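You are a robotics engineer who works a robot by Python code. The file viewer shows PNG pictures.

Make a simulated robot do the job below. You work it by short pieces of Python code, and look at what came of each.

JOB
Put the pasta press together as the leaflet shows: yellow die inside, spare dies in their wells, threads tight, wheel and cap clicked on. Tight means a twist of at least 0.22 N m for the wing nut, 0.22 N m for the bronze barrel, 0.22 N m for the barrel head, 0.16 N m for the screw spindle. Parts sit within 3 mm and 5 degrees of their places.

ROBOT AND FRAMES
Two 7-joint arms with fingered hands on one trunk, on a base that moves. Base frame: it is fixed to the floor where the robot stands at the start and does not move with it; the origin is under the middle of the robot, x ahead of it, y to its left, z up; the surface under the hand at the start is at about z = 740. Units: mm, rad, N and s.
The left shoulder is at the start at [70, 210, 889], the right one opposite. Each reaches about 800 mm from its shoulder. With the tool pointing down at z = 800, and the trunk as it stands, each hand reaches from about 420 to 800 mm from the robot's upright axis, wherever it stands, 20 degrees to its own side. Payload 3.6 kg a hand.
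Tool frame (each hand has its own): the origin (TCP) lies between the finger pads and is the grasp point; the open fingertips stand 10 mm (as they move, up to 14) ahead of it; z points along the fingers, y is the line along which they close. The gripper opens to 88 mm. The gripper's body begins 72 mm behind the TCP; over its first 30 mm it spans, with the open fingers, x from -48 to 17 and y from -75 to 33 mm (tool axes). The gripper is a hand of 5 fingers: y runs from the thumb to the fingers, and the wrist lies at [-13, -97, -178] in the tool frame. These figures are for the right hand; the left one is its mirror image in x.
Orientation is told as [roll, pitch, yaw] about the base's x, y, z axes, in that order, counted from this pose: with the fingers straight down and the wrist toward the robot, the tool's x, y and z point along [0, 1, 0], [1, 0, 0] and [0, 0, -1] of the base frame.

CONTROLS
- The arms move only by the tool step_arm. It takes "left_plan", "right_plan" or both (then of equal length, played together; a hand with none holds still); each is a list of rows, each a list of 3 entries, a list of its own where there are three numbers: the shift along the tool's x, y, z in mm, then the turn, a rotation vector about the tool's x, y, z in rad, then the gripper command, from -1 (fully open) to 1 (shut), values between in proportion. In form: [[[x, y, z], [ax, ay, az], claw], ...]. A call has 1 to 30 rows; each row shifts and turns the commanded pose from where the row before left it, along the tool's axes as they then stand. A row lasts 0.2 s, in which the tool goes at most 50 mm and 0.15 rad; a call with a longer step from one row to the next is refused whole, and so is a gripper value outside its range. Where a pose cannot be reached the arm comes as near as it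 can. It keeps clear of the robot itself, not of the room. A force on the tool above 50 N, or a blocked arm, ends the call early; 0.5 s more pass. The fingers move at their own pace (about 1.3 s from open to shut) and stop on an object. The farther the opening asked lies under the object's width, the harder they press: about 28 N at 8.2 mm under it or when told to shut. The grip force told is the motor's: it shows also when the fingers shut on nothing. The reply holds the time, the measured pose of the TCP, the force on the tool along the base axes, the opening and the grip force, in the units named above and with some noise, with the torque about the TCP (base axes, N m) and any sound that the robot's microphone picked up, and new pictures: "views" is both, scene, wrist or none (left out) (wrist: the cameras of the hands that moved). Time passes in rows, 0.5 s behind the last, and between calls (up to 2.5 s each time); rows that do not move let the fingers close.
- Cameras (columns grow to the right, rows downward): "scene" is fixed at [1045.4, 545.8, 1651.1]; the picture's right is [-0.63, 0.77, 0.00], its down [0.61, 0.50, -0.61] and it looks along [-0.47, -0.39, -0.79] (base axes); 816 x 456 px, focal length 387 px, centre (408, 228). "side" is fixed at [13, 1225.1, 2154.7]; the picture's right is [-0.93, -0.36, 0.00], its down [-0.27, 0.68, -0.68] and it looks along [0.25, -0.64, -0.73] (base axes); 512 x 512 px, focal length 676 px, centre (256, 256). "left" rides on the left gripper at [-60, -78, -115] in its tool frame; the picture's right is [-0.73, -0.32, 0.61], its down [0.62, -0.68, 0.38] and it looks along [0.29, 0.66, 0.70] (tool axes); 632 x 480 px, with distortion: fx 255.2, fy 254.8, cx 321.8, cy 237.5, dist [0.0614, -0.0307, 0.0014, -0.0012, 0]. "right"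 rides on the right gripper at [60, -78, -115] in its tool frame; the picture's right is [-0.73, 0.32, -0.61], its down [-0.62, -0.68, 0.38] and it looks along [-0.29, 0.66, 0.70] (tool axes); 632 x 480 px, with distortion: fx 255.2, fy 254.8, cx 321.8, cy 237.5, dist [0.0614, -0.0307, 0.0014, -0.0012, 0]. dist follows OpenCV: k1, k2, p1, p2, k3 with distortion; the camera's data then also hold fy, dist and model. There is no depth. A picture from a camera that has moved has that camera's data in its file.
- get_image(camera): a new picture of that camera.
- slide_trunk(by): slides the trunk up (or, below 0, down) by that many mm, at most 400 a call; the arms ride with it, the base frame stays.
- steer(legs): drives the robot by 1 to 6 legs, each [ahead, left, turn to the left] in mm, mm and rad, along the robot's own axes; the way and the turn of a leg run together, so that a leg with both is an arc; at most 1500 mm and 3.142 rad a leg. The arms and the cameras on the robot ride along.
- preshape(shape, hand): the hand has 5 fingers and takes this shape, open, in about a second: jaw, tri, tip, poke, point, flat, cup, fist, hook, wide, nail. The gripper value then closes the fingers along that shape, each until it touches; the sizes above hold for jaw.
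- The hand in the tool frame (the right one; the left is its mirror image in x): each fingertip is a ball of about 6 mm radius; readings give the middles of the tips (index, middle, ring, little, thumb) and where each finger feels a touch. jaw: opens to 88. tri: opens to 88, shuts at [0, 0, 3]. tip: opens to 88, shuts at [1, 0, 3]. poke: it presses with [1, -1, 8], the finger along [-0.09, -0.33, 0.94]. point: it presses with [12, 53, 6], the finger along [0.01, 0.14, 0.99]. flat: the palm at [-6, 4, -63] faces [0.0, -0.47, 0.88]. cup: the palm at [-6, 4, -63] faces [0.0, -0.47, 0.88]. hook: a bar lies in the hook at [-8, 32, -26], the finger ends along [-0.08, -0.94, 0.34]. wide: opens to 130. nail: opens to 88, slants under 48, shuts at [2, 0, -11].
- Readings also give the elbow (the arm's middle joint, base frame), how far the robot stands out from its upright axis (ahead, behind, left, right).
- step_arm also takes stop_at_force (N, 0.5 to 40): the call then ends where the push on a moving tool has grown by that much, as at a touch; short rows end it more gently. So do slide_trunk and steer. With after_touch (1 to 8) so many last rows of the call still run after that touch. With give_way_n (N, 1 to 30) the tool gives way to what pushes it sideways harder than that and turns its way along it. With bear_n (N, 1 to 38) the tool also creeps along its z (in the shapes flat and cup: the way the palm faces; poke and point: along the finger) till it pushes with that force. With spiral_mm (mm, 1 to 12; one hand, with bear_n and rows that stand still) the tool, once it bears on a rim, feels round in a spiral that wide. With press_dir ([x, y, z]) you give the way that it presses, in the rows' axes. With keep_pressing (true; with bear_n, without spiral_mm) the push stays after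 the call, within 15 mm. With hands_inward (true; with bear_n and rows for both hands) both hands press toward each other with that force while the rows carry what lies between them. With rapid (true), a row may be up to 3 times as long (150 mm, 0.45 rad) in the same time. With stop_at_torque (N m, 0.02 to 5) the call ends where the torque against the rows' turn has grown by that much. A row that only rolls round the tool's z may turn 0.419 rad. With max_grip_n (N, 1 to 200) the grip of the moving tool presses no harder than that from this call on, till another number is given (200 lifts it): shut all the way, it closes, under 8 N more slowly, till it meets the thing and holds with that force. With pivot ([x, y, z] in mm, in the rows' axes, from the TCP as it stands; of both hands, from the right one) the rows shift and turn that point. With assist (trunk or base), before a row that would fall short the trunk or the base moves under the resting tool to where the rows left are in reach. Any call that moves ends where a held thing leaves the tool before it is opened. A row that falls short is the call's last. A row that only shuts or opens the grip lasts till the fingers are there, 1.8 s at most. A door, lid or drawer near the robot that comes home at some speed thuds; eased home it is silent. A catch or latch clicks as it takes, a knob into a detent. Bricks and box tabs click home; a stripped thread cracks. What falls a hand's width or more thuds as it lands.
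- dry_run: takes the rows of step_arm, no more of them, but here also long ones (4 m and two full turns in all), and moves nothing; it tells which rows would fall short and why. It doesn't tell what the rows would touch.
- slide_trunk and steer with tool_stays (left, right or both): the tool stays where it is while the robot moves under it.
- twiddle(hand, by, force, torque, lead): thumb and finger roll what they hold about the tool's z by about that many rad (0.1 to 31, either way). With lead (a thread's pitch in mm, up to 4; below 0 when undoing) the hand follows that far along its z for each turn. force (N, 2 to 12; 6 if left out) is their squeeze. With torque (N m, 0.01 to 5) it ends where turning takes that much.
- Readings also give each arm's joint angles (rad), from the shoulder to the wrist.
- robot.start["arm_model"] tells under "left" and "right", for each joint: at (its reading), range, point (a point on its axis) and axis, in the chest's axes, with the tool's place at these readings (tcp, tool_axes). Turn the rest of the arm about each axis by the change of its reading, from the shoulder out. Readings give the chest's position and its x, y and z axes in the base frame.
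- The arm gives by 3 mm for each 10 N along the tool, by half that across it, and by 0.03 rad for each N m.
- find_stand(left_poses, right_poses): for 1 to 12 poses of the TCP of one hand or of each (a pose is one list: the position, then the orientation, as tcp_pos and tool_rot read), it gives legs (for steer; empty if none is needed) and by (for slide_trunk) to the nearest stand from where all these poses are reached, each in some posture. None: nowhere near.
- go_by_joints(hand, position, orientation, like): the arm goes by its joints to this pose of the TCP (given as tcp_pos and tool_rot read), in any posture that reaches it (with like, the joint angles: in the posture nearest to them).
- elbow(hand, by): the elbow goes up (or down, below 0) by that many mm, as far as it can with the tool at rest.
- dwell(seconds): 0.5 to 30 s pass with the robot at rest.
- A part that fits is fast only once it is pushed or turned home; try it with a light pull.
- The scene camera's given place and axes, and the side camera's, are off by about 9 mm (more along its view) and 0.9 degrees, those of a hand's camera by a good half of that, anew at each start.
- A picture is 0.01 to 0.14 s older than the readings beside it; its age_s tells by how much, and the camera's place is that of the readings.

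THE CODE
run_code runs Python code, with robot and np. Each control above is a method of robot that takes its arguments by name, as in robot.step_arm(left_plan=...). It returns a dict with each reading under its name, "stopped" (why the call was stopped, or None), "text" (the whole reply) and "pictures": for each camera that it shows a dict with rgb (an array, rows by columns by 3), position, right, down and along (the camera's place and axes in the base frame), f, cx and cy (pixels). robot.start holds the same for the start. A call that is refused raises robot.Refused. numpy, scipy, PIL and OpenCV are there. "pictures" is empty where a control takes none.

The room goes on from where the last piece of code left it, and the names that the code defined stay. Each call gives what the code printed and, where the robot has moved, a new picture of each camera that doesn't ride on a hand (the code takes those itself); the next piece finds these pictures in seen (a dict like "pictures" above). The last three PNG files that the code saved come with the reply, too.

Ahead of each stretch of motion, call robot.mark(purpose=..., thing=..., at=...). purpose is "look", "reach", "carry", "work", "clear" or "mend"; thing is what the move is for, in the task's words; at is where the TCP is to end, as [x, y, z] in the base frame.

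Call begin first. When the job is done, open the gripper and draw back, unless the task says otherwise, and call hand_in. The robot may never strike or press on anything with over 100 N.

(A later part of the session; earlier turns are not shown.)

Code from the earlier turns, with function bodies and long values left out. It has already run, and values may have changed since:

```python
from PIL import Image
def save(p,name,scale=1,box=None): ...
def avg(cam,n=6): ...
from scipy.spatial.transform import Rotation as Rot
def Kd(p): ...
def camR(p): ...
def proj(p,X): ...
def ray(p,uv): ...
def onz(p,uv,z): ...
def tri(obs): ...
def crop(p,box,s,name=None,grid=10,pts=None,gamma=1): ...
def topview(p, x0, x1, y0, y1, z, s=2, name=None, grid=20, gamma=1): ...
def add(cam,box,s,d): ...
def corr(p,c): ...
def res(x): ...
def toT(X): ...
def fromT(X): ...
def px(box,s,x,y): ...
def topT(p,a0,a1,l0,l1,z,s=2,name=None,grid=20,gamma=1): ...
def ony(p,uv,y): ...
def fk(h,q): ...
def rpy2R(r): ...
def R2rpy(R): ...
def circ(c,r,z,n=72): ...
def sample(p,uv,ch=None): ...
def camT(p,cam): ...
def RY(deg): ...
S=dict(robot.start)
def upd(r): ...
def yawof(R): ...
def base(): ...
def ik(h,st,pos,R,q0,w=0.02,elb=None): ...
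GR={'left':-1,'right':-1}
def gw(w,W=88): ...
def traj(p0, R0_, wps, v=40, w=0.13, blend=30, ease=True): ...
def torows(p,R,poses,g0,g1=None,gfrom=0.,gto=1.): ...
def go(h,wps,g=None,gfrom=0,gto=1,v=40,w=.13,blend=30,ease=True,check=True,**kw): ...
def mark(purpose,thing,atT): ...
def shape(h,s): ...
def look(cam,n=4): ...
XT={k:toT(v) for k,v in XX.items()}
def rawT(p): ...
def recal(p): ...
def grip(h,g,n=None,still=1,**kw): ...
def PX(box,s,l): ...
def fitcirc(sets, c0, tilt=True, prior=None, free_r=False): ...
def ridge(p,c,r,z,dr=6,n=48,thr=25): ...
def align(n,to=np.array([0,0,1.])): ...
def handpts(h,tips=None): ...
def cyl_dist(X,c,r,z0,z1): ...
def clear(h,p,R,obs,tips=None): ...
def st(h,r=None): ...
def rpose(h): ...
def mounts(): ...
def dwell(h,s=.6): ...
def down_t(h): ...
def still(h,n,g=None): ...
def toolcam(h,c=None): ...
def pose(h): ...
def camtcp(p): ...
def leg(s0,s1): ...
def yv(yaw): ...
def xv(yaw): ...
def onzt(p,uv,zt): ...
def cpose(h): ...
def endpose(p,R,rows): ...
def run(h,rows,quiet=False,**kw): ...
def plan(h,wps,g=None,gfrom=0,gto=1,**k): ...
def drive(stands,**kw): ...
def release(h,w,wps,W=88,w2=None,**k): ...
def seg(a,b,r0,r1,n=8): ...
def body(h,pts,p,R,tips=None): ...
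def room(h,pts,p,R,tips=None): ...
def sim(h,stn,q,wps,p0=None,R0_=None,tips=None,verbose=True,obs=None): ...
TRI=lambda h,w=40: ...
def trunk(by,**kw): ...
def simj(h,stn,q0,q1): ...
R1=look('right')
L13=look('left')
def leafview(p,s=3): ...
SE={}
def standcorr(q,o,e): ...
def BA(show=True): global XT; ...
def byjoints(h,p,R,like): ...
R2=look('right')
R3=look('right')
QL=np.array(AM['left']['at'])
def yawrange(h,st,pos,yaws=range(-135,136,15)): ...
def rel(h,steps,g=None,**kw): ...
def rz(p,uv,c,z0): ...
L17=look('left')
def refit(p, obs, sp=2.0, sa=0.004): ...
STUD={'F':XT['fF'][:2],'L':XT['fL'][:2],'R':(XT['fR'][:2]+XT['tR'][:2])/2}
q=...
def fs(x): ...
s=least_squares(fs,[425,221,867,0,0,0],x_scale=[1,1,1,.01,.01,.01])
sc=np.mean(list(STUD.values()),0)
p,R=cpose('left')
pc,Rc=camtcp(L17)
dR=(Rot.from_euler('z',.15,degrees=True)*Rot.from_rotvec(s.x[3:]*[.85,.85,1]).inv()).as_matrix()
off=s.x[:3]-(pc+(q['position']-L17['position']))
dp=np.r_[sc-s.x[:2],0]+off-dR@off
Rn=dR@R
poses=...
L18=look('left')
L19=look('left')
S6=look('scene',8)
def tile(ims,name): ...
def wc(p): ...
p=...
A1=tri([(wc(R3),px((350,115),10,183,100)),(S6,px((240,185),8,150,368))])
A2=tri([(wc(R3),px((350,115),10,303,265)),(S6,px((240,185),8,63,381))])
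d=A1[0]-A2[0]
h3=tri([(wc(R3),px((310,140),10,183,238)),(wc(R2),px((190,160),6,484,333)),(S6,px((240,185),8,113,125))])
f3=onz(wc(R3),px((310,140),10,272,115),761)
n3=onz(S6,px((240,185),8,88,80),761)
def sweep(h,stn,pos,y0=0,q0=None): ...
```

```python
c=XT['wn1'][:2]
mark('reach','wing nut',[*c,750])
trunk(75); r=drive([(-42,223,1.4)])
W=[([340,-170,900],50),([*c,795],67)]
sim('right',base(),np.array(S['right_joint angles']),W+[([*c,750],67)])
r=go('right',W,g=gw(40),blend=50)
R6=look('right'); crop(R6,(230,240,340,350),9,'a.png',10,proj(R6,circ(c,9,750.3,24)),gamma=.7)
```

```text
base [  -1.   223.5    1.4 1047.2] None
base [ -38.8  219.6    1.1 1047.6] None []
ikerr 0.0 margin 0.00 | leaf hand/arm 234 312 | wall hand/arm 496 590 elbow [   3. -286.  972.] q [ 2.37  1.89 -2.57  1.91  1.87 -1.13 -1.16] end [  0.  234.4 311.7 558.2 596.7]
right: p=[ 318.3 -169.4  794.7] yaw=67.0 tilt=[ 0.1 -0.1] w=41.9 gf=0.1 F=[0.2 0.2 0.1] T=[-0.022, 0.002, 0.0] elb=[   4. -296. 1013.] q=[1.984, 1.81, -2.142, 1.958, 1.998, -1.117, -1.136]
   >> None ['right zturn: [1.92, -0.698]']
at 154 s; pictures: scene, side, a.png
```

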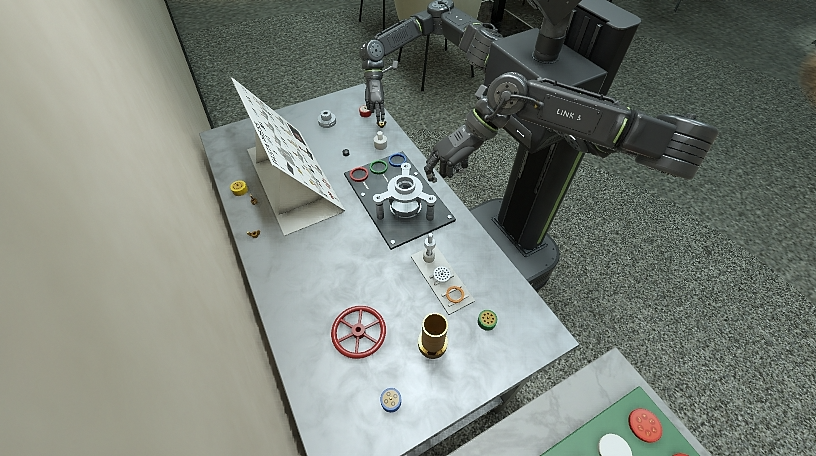

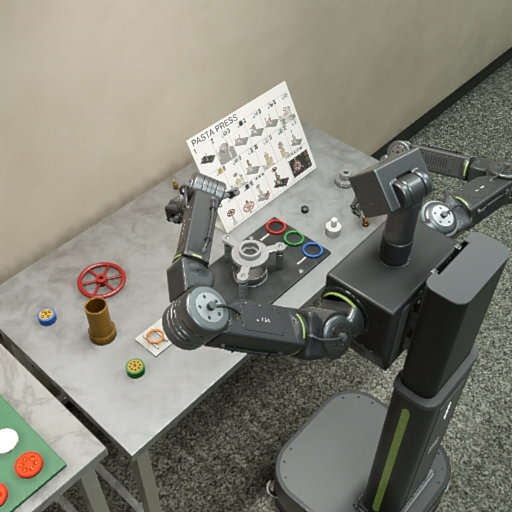

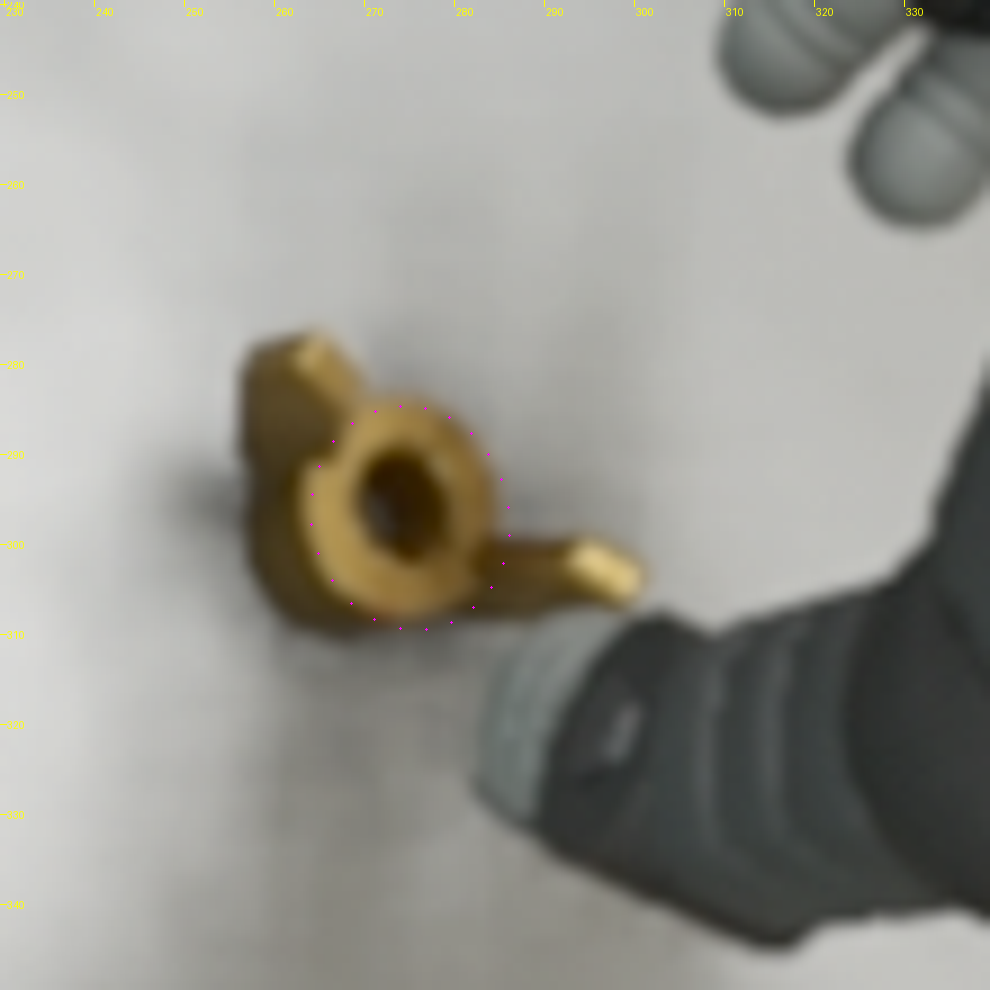

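```python
c=onz(R6,px((230,240),9,400,504),750.3); w1=onz(R6,PX((230,240),9,[(312,352),(606,573)]),761); print(c,np.degrees(np.arctan2(*(w1[0]-w1[1])[1::-1])),w1)
t=c[:2]-1.0*yv(67)
r=go('right',[([*t,772],67),([*t,750.3],67)],g=gw(34),v=15,blend=8)
r=grip('right',gw(4),10,still=2)
def held(h,r): 
    l=[x for x in r['text'].split('\n') if x.startswith(h+'_touch')]; return bool(l) and l[0].count('[')>=3 and S[h+'_grasp_force']>3
if held('right',r):
    mark('carry','wing nut',[*STUD['R'],850])
    t2=STUD['R']-1.5*yv(140)
    W=[([*t,860],67),([350,0,905],105),([*t2,900],140),([*t2,868],140)]
    q=sim('right',base(),np.array(S['right_joint angles']),W); print(sweep('right',base(),[*STUD['R'],850],140,q))
    r=go('right',W,blend=40)
R7=look('right'); crop(R7,(230,210,370,350),7,'a.png',10,proj(R7,circ(STUD['R'],15,837,24)),gamma=.7)
```

```text
[ 316.39 -168.12  750.3 ] 156.58794612869724 [[ 302.13 -161.55  761.  ]
 [ 329.72 -173.5   761.  ]]
right: p=[ 317.9 -168.6  750.2] yaw=67.0 tilt=[-0.  0.] w=34.2 gf=0.0 F=[-0.2 -0.4  2.3] T=[0.028, -0.043, -0.02] elb=[  13. -295. 1024.] q=[1.827, 1.751, -2.169, 1.913, 2.047, -0.953, -1.246]
   >> None ['right_touch: [[11.0, 24.0, 10.1], [-9.9, 21.8, 9.7], -, -, -]', 'right zturn: [1.92, -1.222]']
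right: p=[ 316.9 -169.3  750.5] yaw=67.0 tilt=[-0.1 -0.2] w=7.6 gf=9.1 F=[-0.5 -0.3  4.5] T=[0.03, 0.033, 0.0] elb=[  13. -295. 1024.] q=[1.827, 1.751, -2.168, 1.915, 2.044, -0.955, -1.243]
   >> None ['right_mean force: [-0.38, -0.41, 3.74]', 'right_touch: [[6.2, 8.8, 8.7], [-4.3, 5.1, 2.8], -, -, [2.0, -13.0, 4.7]]', 'right zturn: [1.92, -1.222]']
   tips [[8.4, 10.3, 4.4], [-7.6, 7.9, 4.3], [-20.0, -6.9, -46.2], [-31.0, -7.3, -52.6], [-0.9, -16.1, 3.0]]
ikerr 0.0 margin 0.05 | leaf hand/arm 214 220 | wall hand/arm 415 421 elbow [ 300. -144. 1085.] q [ 1.74  0.64 -1.81  1.7   2.34 -1.34 -1.51] end [  0.1 213.8 220.  414.7 421.1]
[-60, 190]
right: p=[384.9 147.  870.3] yaw=139.7 tilt=[-0.2  0.1] w=8.0 gf=10.2 F=[ 0.1 -0.3 -0.3] T=[-0.036, -0.046, 0.0] elb=[ 296. -142. 1104.] q=[1.815, 0.625, -1.892, 1.702, 2.409, -1.304, -1.55]
   >> None ['right_touch: [[6.6, 5.4, 3.3], [-4.9, 3.7, 2.2], -, -, [2.8, -10.6, 3.1]]', 'right zturn: [1.222, -0.524]']
at 161 s; pictures: scene, side, a.png
```

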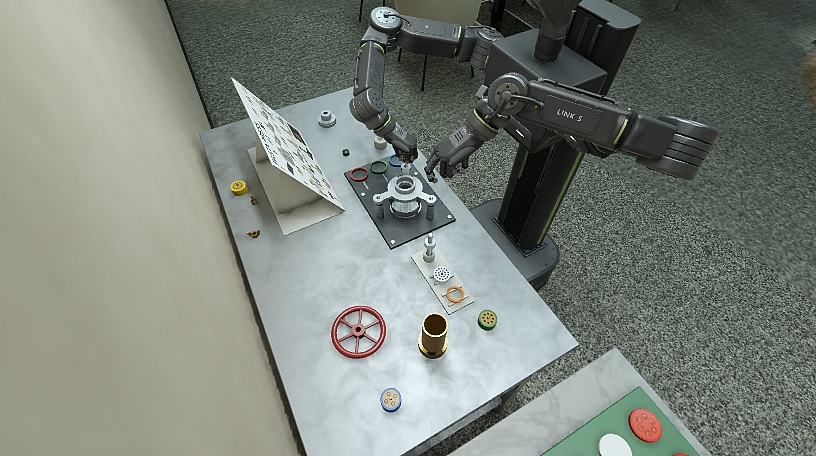

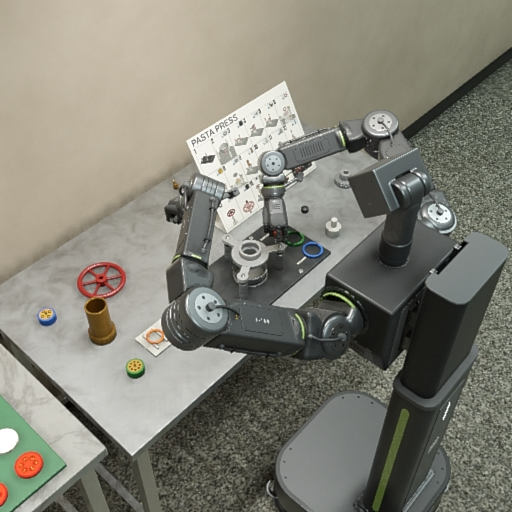

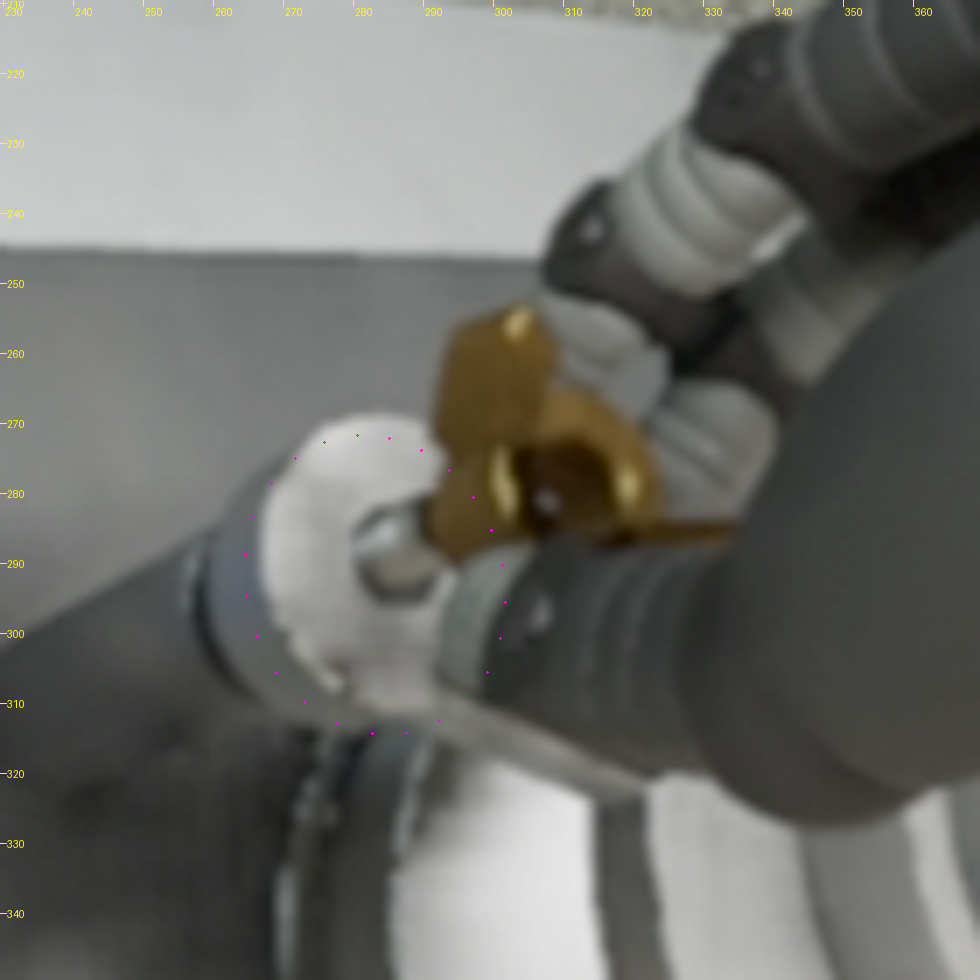

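```python
R7=look('right',10)
crop(R7,(270,245,340,305),16,'a.png',5,gamma=.6)
pc,Rc=camtcp(R7); print(pc)
for nm,uv,z in [('stud top',px((230,210),7,405,566),844.5),('pad',px((230,210),7,385,563),837)]: print(nm,onz(R7,uv,z))
```

```text
[385.12 147.3  870.52]
stud top [383.71 145.11 844.5 ]
pad [381.84 147.74 837.  ]
at 161 s; pictures: a.png
```

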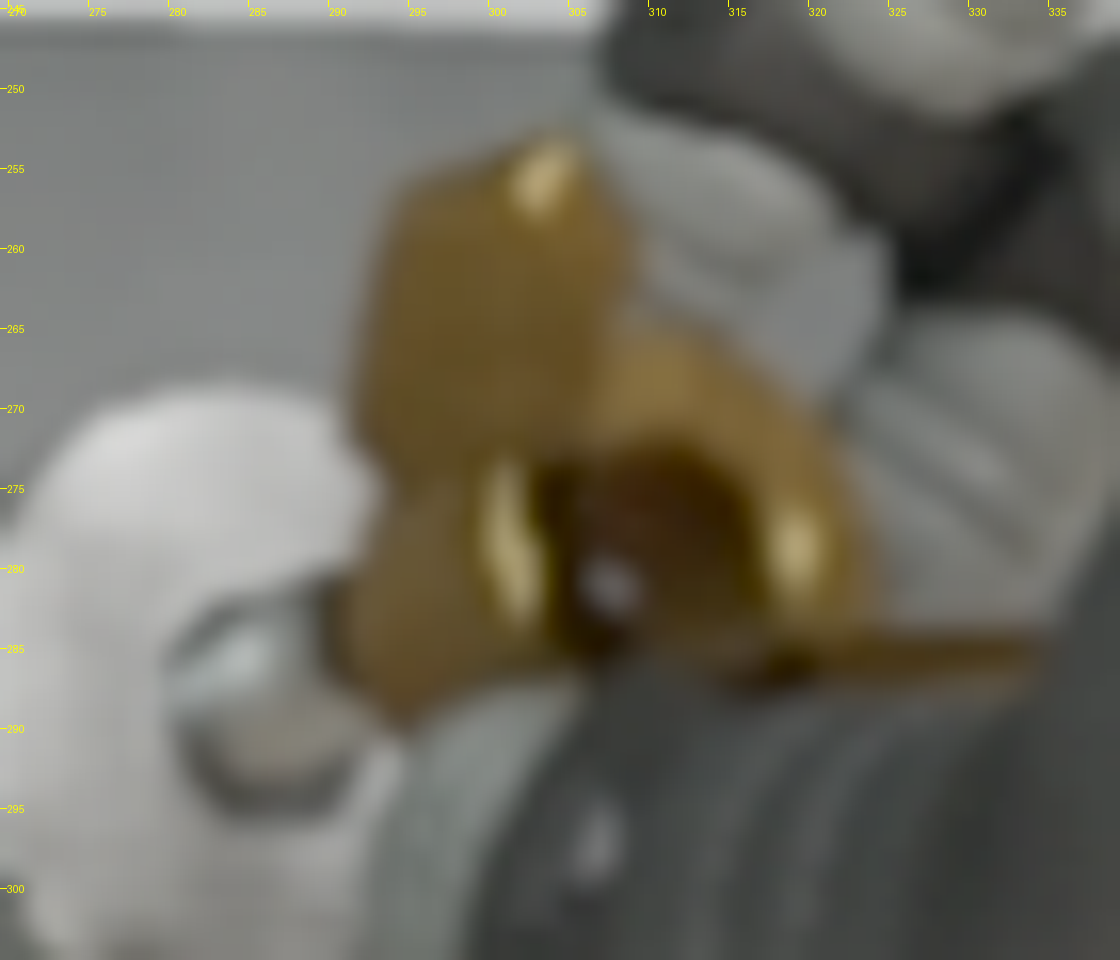

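```python
b=(270,245)
X,Xt=onzt(R7,px(b,16,665,565),0); print('hole',X,Xt)
A,At=onzt(R7,px(b,16,545,180),-10.7); print('apex',At,np.linalg.norm((At-Xt)[:2]),np.degrees(np.arctan2(*(At-Xt)[1::-1])))
def nutpts(c,R):
    P=[circ([0,0],8.8,0,24),circ([0,0],4.6,0,12),circ([0,0],8.8,-11.7,24),circ([0,0],4.6,-11.7,12),np.array([[15,0,10.7],[-15,0,10.7]])]
    return np.vstack(P)@R.T+c
d=A-X; Rn=Rot.from_euler('z',np.arctan2(d[1],d[0])).as_matrix()
im1=crop(R7,(280,245,340,305),10,None,5,proj(R7,nutpts(X,Rn)),gamma=.6)
im2=crop(R6,(250,265,310,325),10,None,5,proj(R6,nutpts(c,Rot.from_euler('z',156.6,degrees=True).as_matrix())),gamma=.6)
tile([im1,im2],'a.png')
p,R=cpose('right')
def turnposes(p,R,axis,deg,step=8.3,dz=0,ease=True):
    n=max(1,int(np.ceil(abs(deg)/step))); wt=np.ones(n)
    if ease and n>4: wt=np.r_[.5,np.ones(n-1),.5]
    s=np.cumsum(wt)/wt.sum(); ax=np.r_[axis[:2],0]; out=[]
    for f in s:
        Rz=Rot.from_euler('z',deg*f,degrees=True).as_matrix(); out.append((ax+Rz@(p-ax)+[0,0,dz*f],Rz@R))
    return out
rows=torows(p,R,[(p+[0,0,-18],R)]+turnposes(p+[0,0,-18],R,STUD['R'],-225),GR['right'])
print(len(rows),robot.dry_run(right_plan=rows)['text'])
```

```text
hole [383.55 146.25 870.52] [1.82 0.51 0.  ]
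apex [ 17.46   2.97 -10.7 ] 15.835923331879664 8.916614782880453
30 every row is in reach
right fingertips at the last pose, as now bent (base frame): [[417.0, -14.0, 847.0], [401.0, -7.0, 847.0], [392.0, 7.0, 905.0], [383.0, 11.0, 909.0], [416.0, 10.0, 847.0]]
at 161 s; pictures: scene, side, a.png
```

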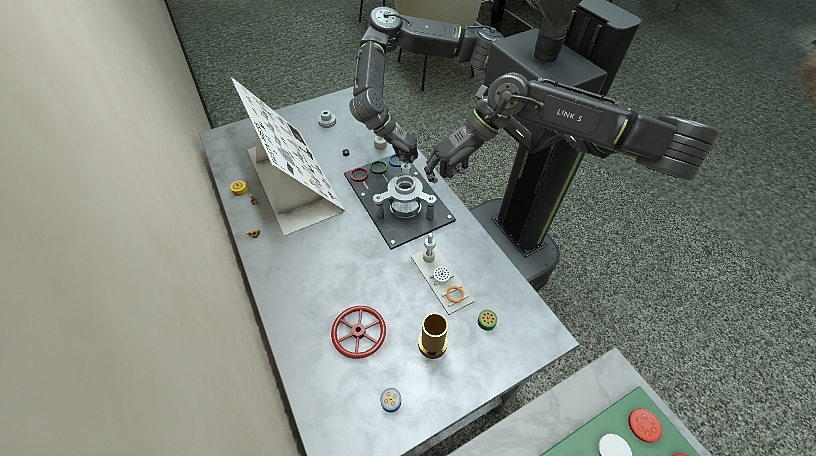

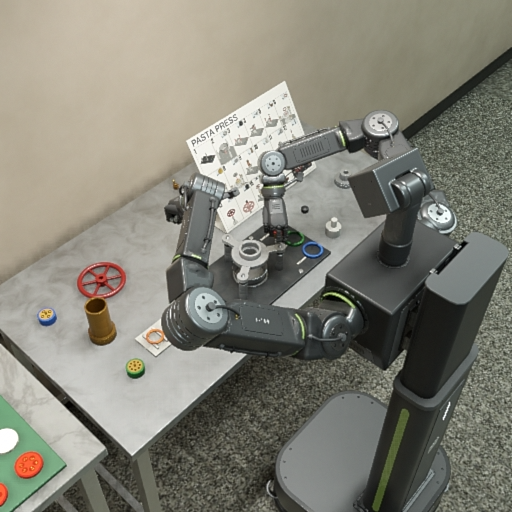

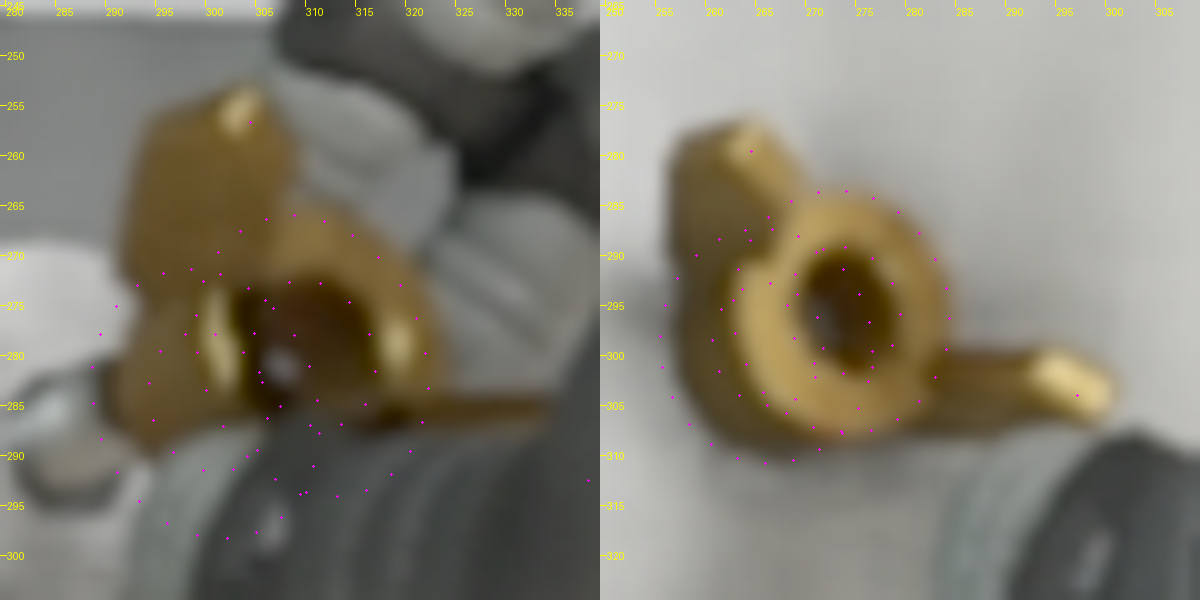

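```python
d=np.array([-.7,1.0])
r=rel('right',[[*(d*.6),-3],[*d,-7]]+[[*d,-z] for z in (10,12,13.5,15,16.5,18,19.5,21,22.5,24)],stop_at_force=2.5)
R8=look('right',6); crop(R8,(260,235,350,325),9,'a.png',5,gamma=.6)
```

```text
right: p=[383.3 146.2 856.4] yaw=139.7 tilt=[-0.3  0. ] w=8.0 gf=9.8 F=[1.1 0.2 0.2] T=[0.028, 0.011, 0.03] elb=[ 298. -143. 1094.] q=[1.785, 0.628, -1.895, 1.707, 2.386, -1.286, -1.555]
   >> stopped in row 7 (right hand): the force on the tool changed by as much as was asked; the commanded pose now lies on the row's line, as far along as the tool got ['right_touch: [[5.5, 6.0, 2.8], [-4.7, 3.0, 3.0], -, -, [0.5, -9.8, 3.6]]', 'right zturn: [1.222, -0.698]', "stopped in row 7 (right hand): the force on the tool changed by as much as was asked; the commanded pose now lies on the row's line, as far along as the tool got"]
at 163 s; pictures: scene, side, a.png
```

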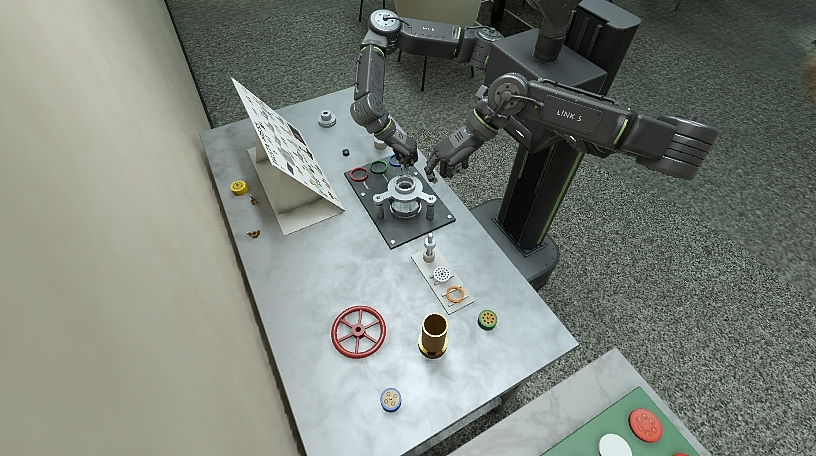

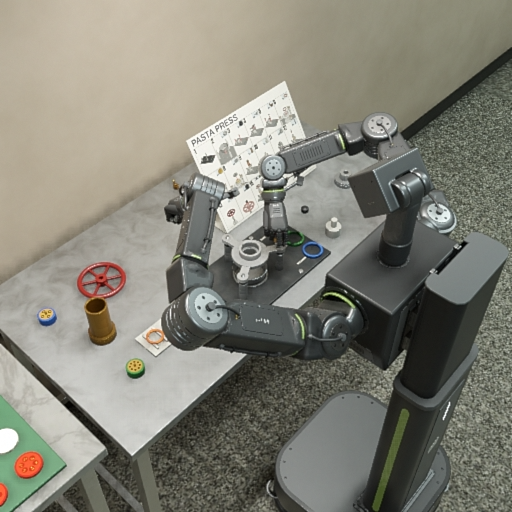

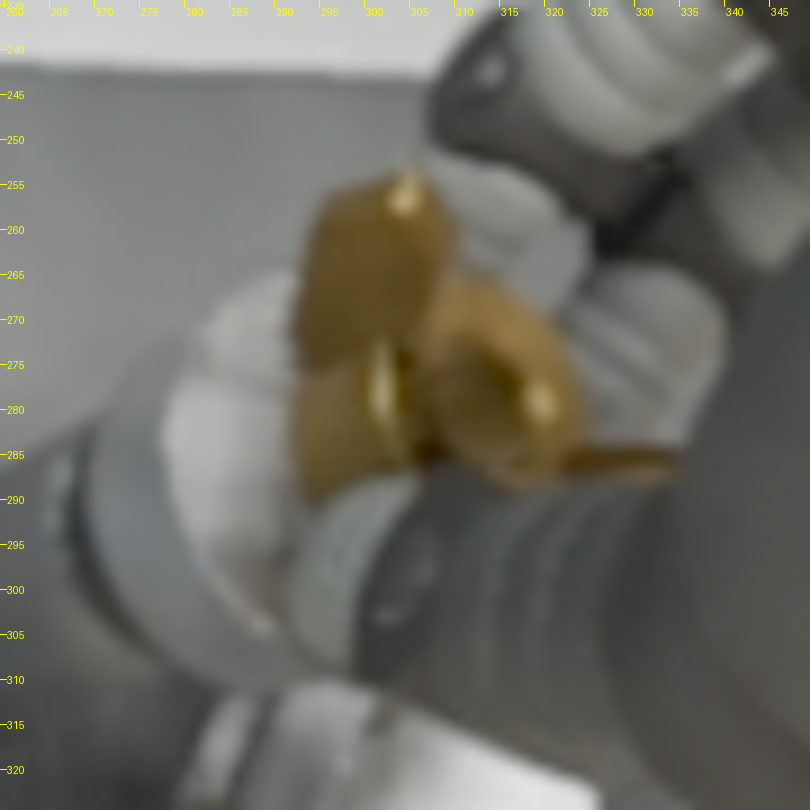

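```python
r=run('right',still('right',6),bear_n=4,give_way_n=1)
R8=look('right',6); crop(R8,(260,235,350,325),9,'a.png',5,proj(R8,circ(STUD['R'],15,837,24)),gamma=.6)
print(onzt(R8,px((260,235),9,475,405),0))
```

```text
right: p=[383.3 146.8 856.1] yaw=139.7 tilt=[-0.2  0.1] w=8.5 gf=10.2 F=[1.4 1.1 3.4] T=[0.035, -0.008, 0.0] elb=[ 298. -142. 1093.] q=[1.782, 0.628, -1.894, 1.707, 2.382, -1.285, -1.555]
   >> None ['right_mean force: [0.61, -0.1, 3.05]', 'right_touch: [[5.6, 6.0, 3.5], [-6.2, 4.4, 4.7], -, -, [1.1, -10.8, 3.1]]', 'right zturn: [1.222, -0.698]']
(array([381.98, 147.19, 856.12]), array([1.15, 1.25, 0.  ]))
at 164 s; pictures: scene, side, a.png
```

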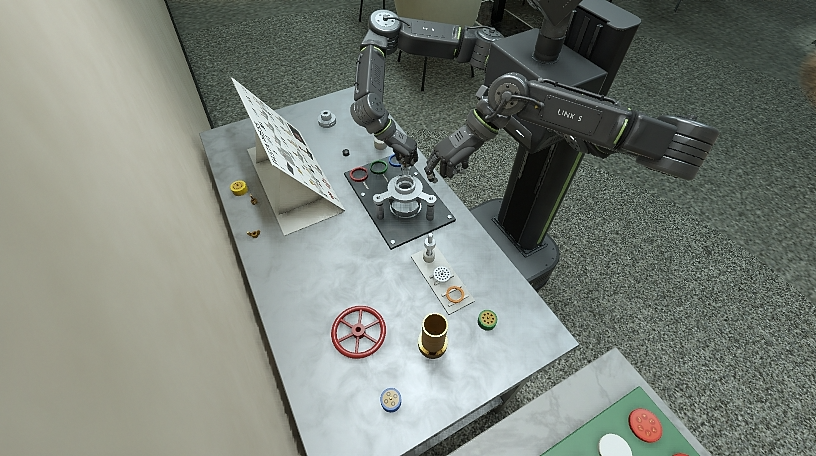

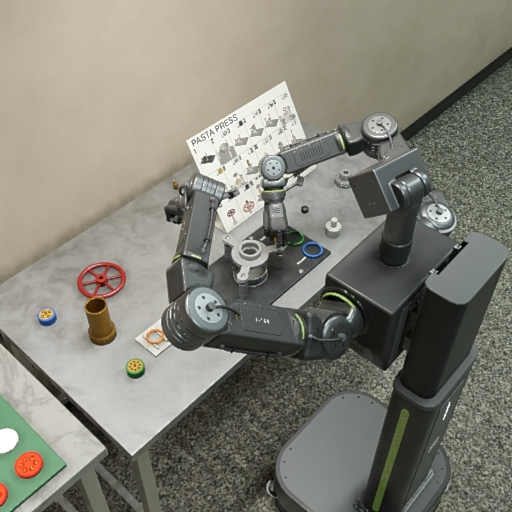

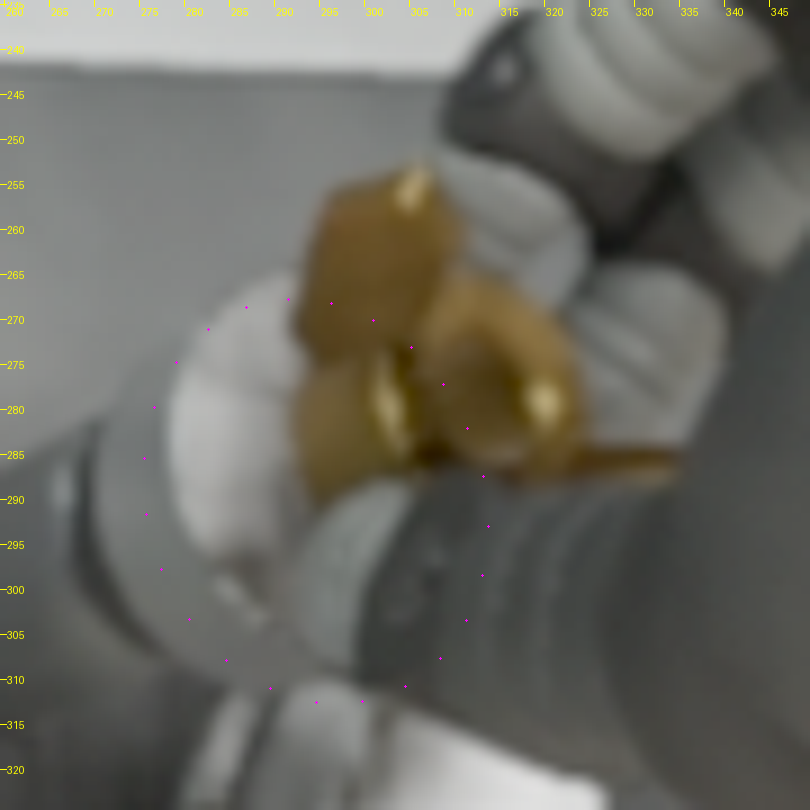

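```python
mark('work','wing nut',[*STUD['R'],850])
p,R=cpose('right'); ax=p+R@[1.0,0.6,0]
rows=torows(p,R,turnposes(p,R,ax,-215),GR['right'])
r=run('right',rows,bear_n=3,stop_at_torque=.2)
print(S['right_fingertips'])
R9=look('right',6); crop(R9,(260,235,350,325),9,'a.png',5,proj(R9,circ(STUD['R'],15,837,24)),gamma=.6)
```

```text
right: p=[380.6 144.9 851.5] yaw=-74.9 tilt=[ 0.2 -0.3] w=8.7 gf=9.9 F=[-8.5 -4.2  1.5] T=[-0.031, 0.052, 0.02] elb=[ 288.   20. 1220.] q=[2.229, 0.061, -2.292, 1.963, 1.878, -1.429, 2.864]
   >> None ['right_touch: [[5.5, 6.9, 4.0], [-4.6, 5.4, 3.6], -, -, [-0.1, -9.9, 1.6]]', 'right zturn: [0.698, -2.094]']
[[7.2, 10.5, 3.8], [-7.4, 6.7, 2.7], [-21.1, -3.5, -55.1], [-31.6, -5.4, -58.9], [-2.0, -13.9, 2.3]]
at 170 s; pictures: scene, side, a.png
```

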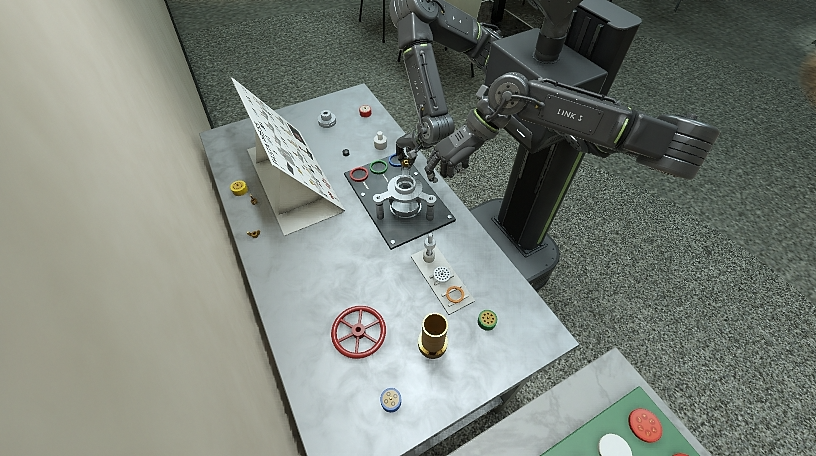

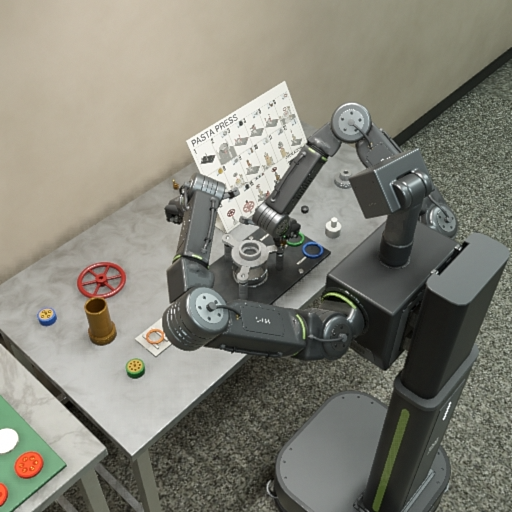

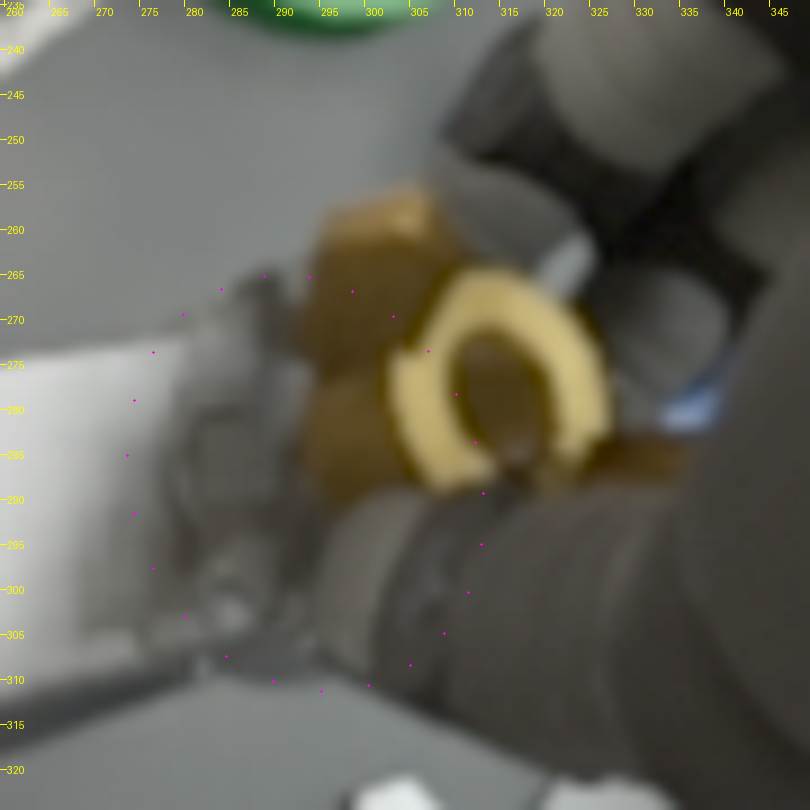

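```python
AX=np.array([382.0,145.6]); OFF=np.array([1.0,-.3,0])
def axpose(ax,z,yaw,off): R=RY(yaw); return np.r_[ax,z]-R@off,R
def spin(h,ax,z,y1,off,g=None,step=20,pre=()):
    # turn the empty hand to yaw y1 about the vertical through ax
    p,R=cpose(h); y0=yawof(R); y0=min([y0-360,y0,y0+360],key=lambda v:abs(v-YAW[h]))
    p1,R1_=axpose(ax,z,y1,off); g=GR[h] if g is None else g
    n=int(np.ceil(abs(y1-y0)/step)); wt=np.r_[.5,np.ones(max(n-1,1)),.5]; ang=-np.radians(y1-y0)*wt/wt.sum()
    Rs=RY(y0); rows=list(pre)+torows(p,R,[(p1,Rs)],g)+[[[0,0,0],[0,0,float(a)],float(g)] for a in ang]
    YAW[h]=y1; return rows
YAW={'right':-75,'left':-10}
rows=spin('right',AX,851.3,105,OFF,gw(46),pre=still('right',1,gw(46)))
print(robot.dry_run(right_plan=rows)['text'][:200])
r=run('right',rows)
R10=look('right',6); crop(R10,(260,225,360,325),9,'a.png',5,proj(R10,circ(AX,15,837,24)),gamma=.6)
```

```text
every row is in reach
right fingertips at the last pose, as now bent (base frame): [[406.0, 8.0, 847.0], [421.0, 3.0, 848.0], [432.0, -10.0, 906.0], [442.0, -12.0, 910.0], [411.0, -17.0, 849.0]]
right: p=[384.4 147.9 850.8] yaw=104.9 tilt=[0.2 0.1] w=45.4 gf=0.0 F=[ 0.8  1.3 -0.1] T=[-0.019, -0.007, 0.01] elb=[ 267. -187. 1087.] q=[1.798, 0.806, -1.899, 1.936, 2.18, -0.911, -0.948]
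   >> None ['right zturn: [0.698, -1.396]']
at 175 s; pictures: scene, side, a.png
```

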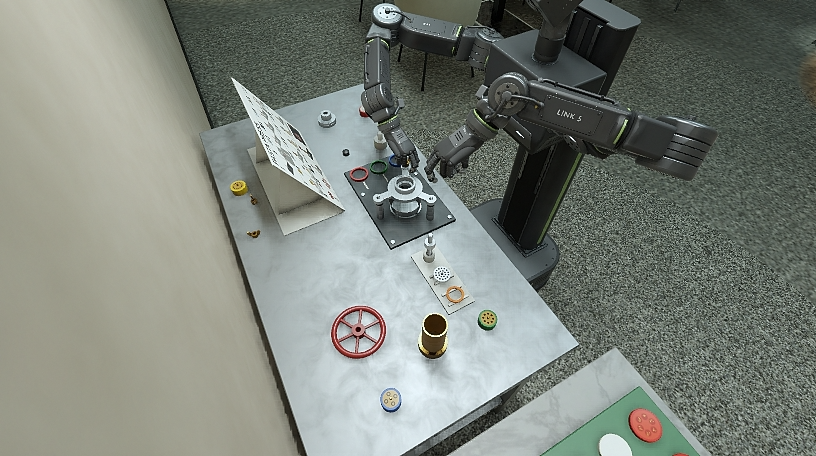

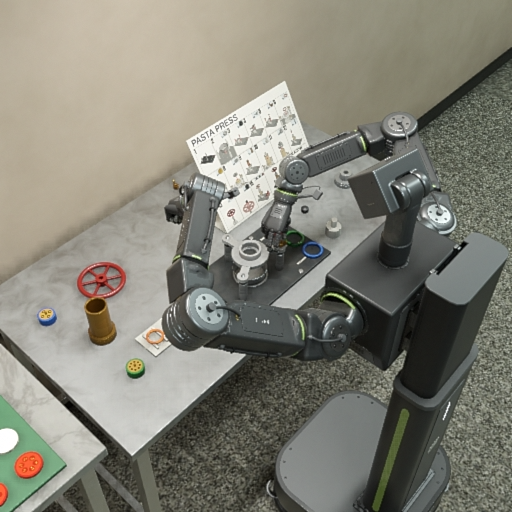

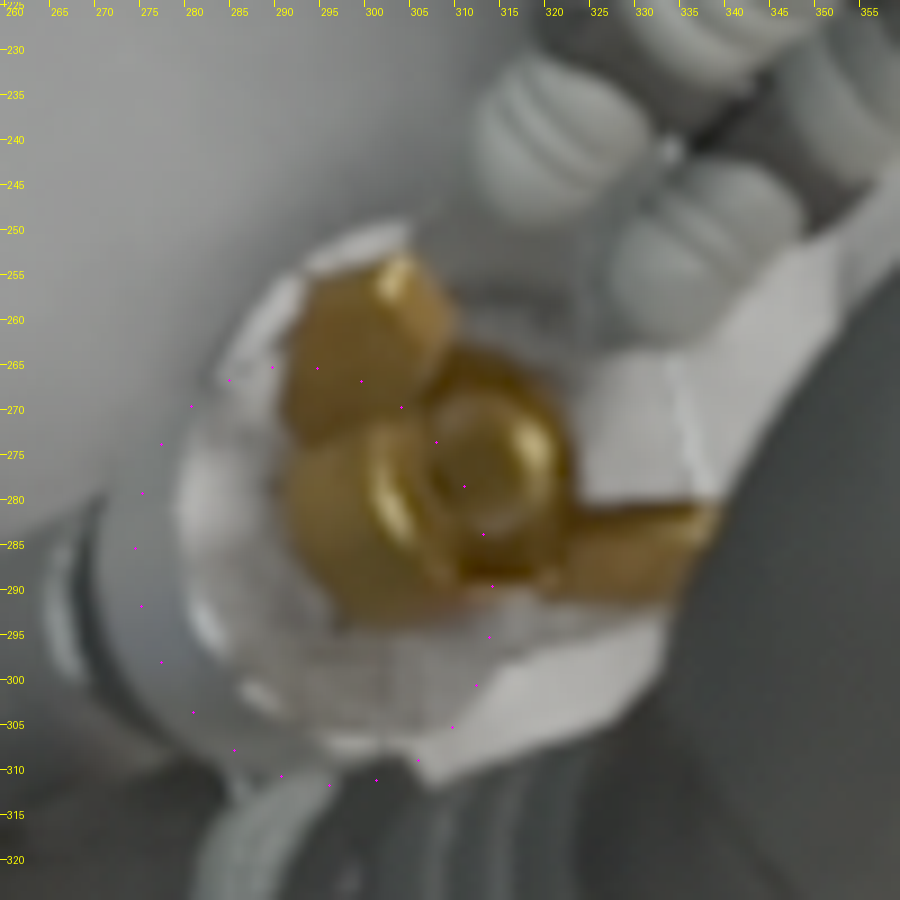

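```python
X,e=tri([(R9,px((260,235),9,498,393)),(R10,px((260,225),9,476,462))]); print(X,e)
AX=X[:2]
p,R=cpose('right'); p1,R1_=axpose(AX,851.8,105,np.array([.5,-.8,0])); print(p,p1)
rows=torows(p,R,[(p1,R1_)],gw(30))+still('right',1,gw(2))
r=run('right',rows,max_grip_n=14)
print(S['right_fingertips'])
def screw(h,ax,deg,tq,bear=3,step=8.3,quiet=False):
    p,R=cpose(h); rows=torows(p,R,turnposes(p,R,ax,-deg,step),GR[h])
    t=robot.dry_run(**{h+'_plan':rows[:30]})['text']
    if not t.startswith('every row'): print('DRY:',t[:400]); return None
    y0=yawof(R); r=run(h,rows,bear_n=bear,stop_at_torque=tq) if bear else run(h,rows,stop_at_torque=tq)
    dy=(y0-yawof(pose(h)[1])+20)%360-20; YAW[h]-=dy; print('turned',round(dy,1),'yaw',round(YAW[h],1)); return r
p,R=cpose('right'); r=screw('right',p+R@[.5,-.8,0],175,.2)
```

```text
[381.33 145.87 856.91] [array([1.1, 2.4]), array([1.1, 2.5])]
[383.34 146.66 851.16] [381.6  146.77 851.8 ]
right: p=[383.6 147.7 851.3] yaw=104.7 tilt=[0.2 0.1] w=11.5 gf=9.6 F=[ 0.6 -1.9  0.2] T=[-0.013, 0.006, 0.01] elb=[ 265. -189. 1090.] q=[1.799, 0.808, -1.901, 1.944, 2.176, -0.909, -0.937]
   >> None ['right_touch: [[5.8, 6.4, 3.5], [-4.7, 4.0, 2.0], -, -, [0.8, -10.8, 2.3]]', 'right zturn: [0.698, -1.396]']
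[[7.2, 10.1, 2.8], [-7.6, 6.8, 2.7], [-21.3, -6.9, -51.5], [-30.5, -5.6, -55.8], [-1.0, -13.8, 2.0]]
right: p=[381.5 146.8 849.5] yaw=-69.9 tilt=[-0.2 -0.1] w=9.9 gf=13.9 F=[-4.  -3.8  3.6] T=[-0.039, 0.017, 0.04] elb=[ 289.   12. 1216.] q=[2.22, 0.086, -2.272, 1.993, 1.819, -1.431, 2.822]
   >> None ['right_touch: [[5.6, 6.8, 2.9], [-6.4, 6.5, 3.0], -, -, [0.4, -9.2, 3.0]]', 'right zturn: [0.698, -2.094]']
turned 174.8 yaw -69.8
at 183 s; pictures: scene, side
```

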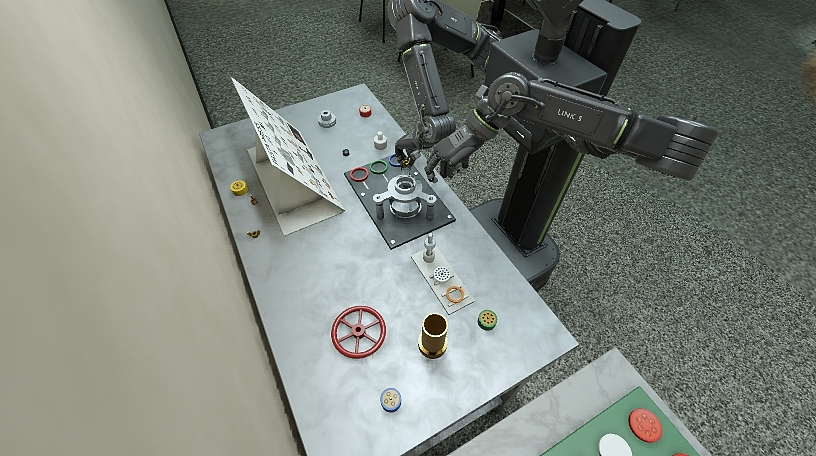

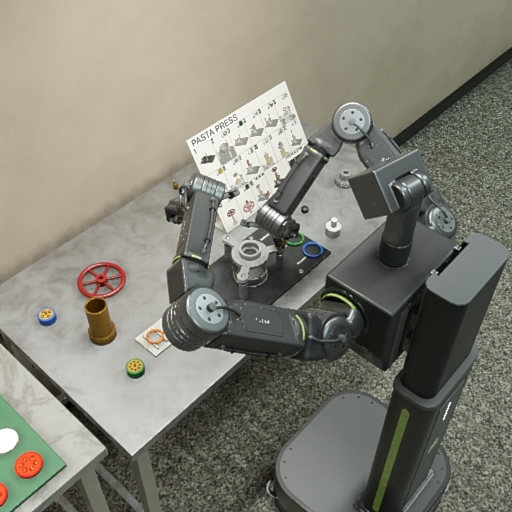

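```python
def restroke(h,back=180,wopen=46,wclose=2,n=14,dz=0.5,shift=(0,0),W=88):
    p,R=cpose(h); g=gw(wopen,W)
    k=int(np.ceil(back/21)); wt=np.r_[.5,np.ones(k-1),.5]; ang=-np.radians(back)*wt/wt.sum()
    rows=still(h,1,g)
    if dz or any(shift): rows+=[[(R.T@np.array([*shift,dz])).tolist(),[0,0,0],g]]
    rows+=[[[0,0,0],[0,0,float(a)],g] for a in ang]+still(h,1,gw(wclose,W))+still(h,1,gw(wclose,W))
    t=robot.dry_run(**{h+'_plan':rows})['text']
    if not t.startswith('every row'): print('DRY:',t[:400]); return None
    r=run(h,rows,max_grip_n=n); YAW[h]+=back; return r
r=restroke('right',180,shift=(-.5,-.5))
if r is not None and held('right',r):
    p,R=cpose('right'); r=screw('right',p+R@[.5,-.8,0],178,.2)
```

```text
right: p=[382.8 145.8 848.5] yaw=109.8 tilt=[-0.1 -0.1] w=11.2 gf=10.0 F=[-0.5  0.5 -0.1] T=[0.004, -0.009, -0.01] elb=[ 271. -183. 1079.] q=[1.759, 0.798, -1.857, 1.909, 2.194, -0.984, -1.026]
   >> None ['right_mean force: [0.31, -0.42, 0.16]', 'right_touch: [[5.9, 7.2, 3.0], [-5.4, 7.2, 2.7], -, -, [-0.4, -7.9, 1.9]]', 'right zturn: [0.698, -1.222]']
right: p=[382.5 145.1 847.4] yaw=-68.1 tilt=[0.5 0.2] w=7.0 gf=14.4 F=[2.2 2.7 3.8] T=[0.007, -0.019, 0.09] elb=[ 292.    3. 1213.] q=[2.213, 0.106, -2.26, 2.021, 1.77, -1.431, 2.829]
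   >> None ['right_touch: [[6.3, 4.6, 2.4], [-8.5, 8.0, 5.2], -, -, [-6.4, -8.5, 1.7]]', 'right zturn: [0.698, -2.094]']
turned 178.0 yaw -67.8
at 196 s; pictures: scene, side
```

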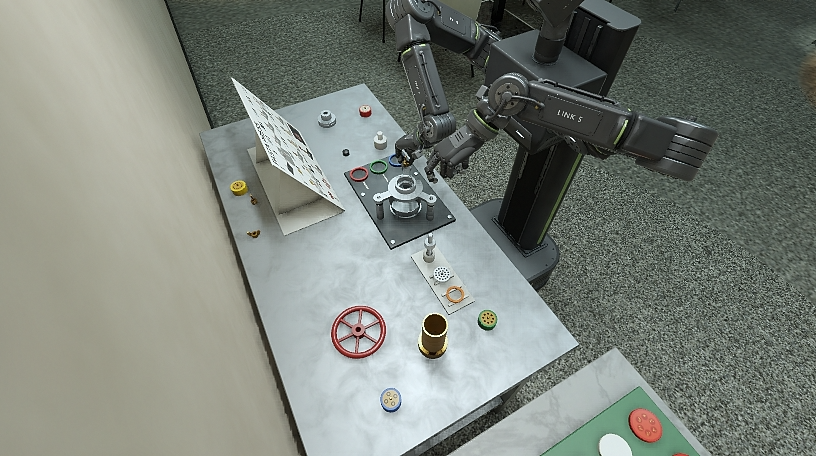

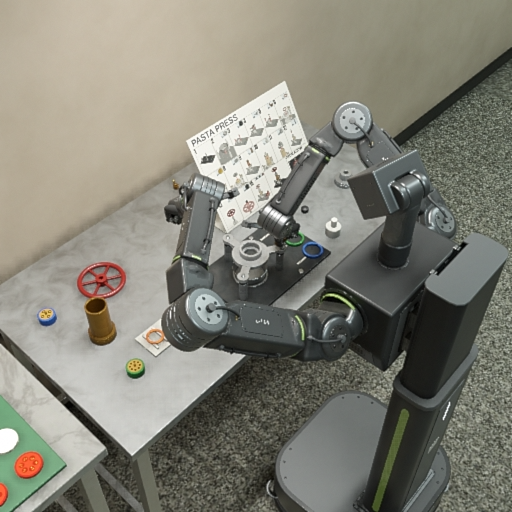

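```python
print(S['right_fingertips'])
R11=look('right',6); crop(R11,(260,225,360,325),9,'a.png',5,gamma=.6)
```

```text
[[6.4, 5.5, 1.6], [-6.9, 7.2, 1.9], [-20.9, -2.7, -55.0], [-31.1, -5.2, -58.8], [-6.6, -7.5, 1.1]]
at 196 s; pictures: a.png
```

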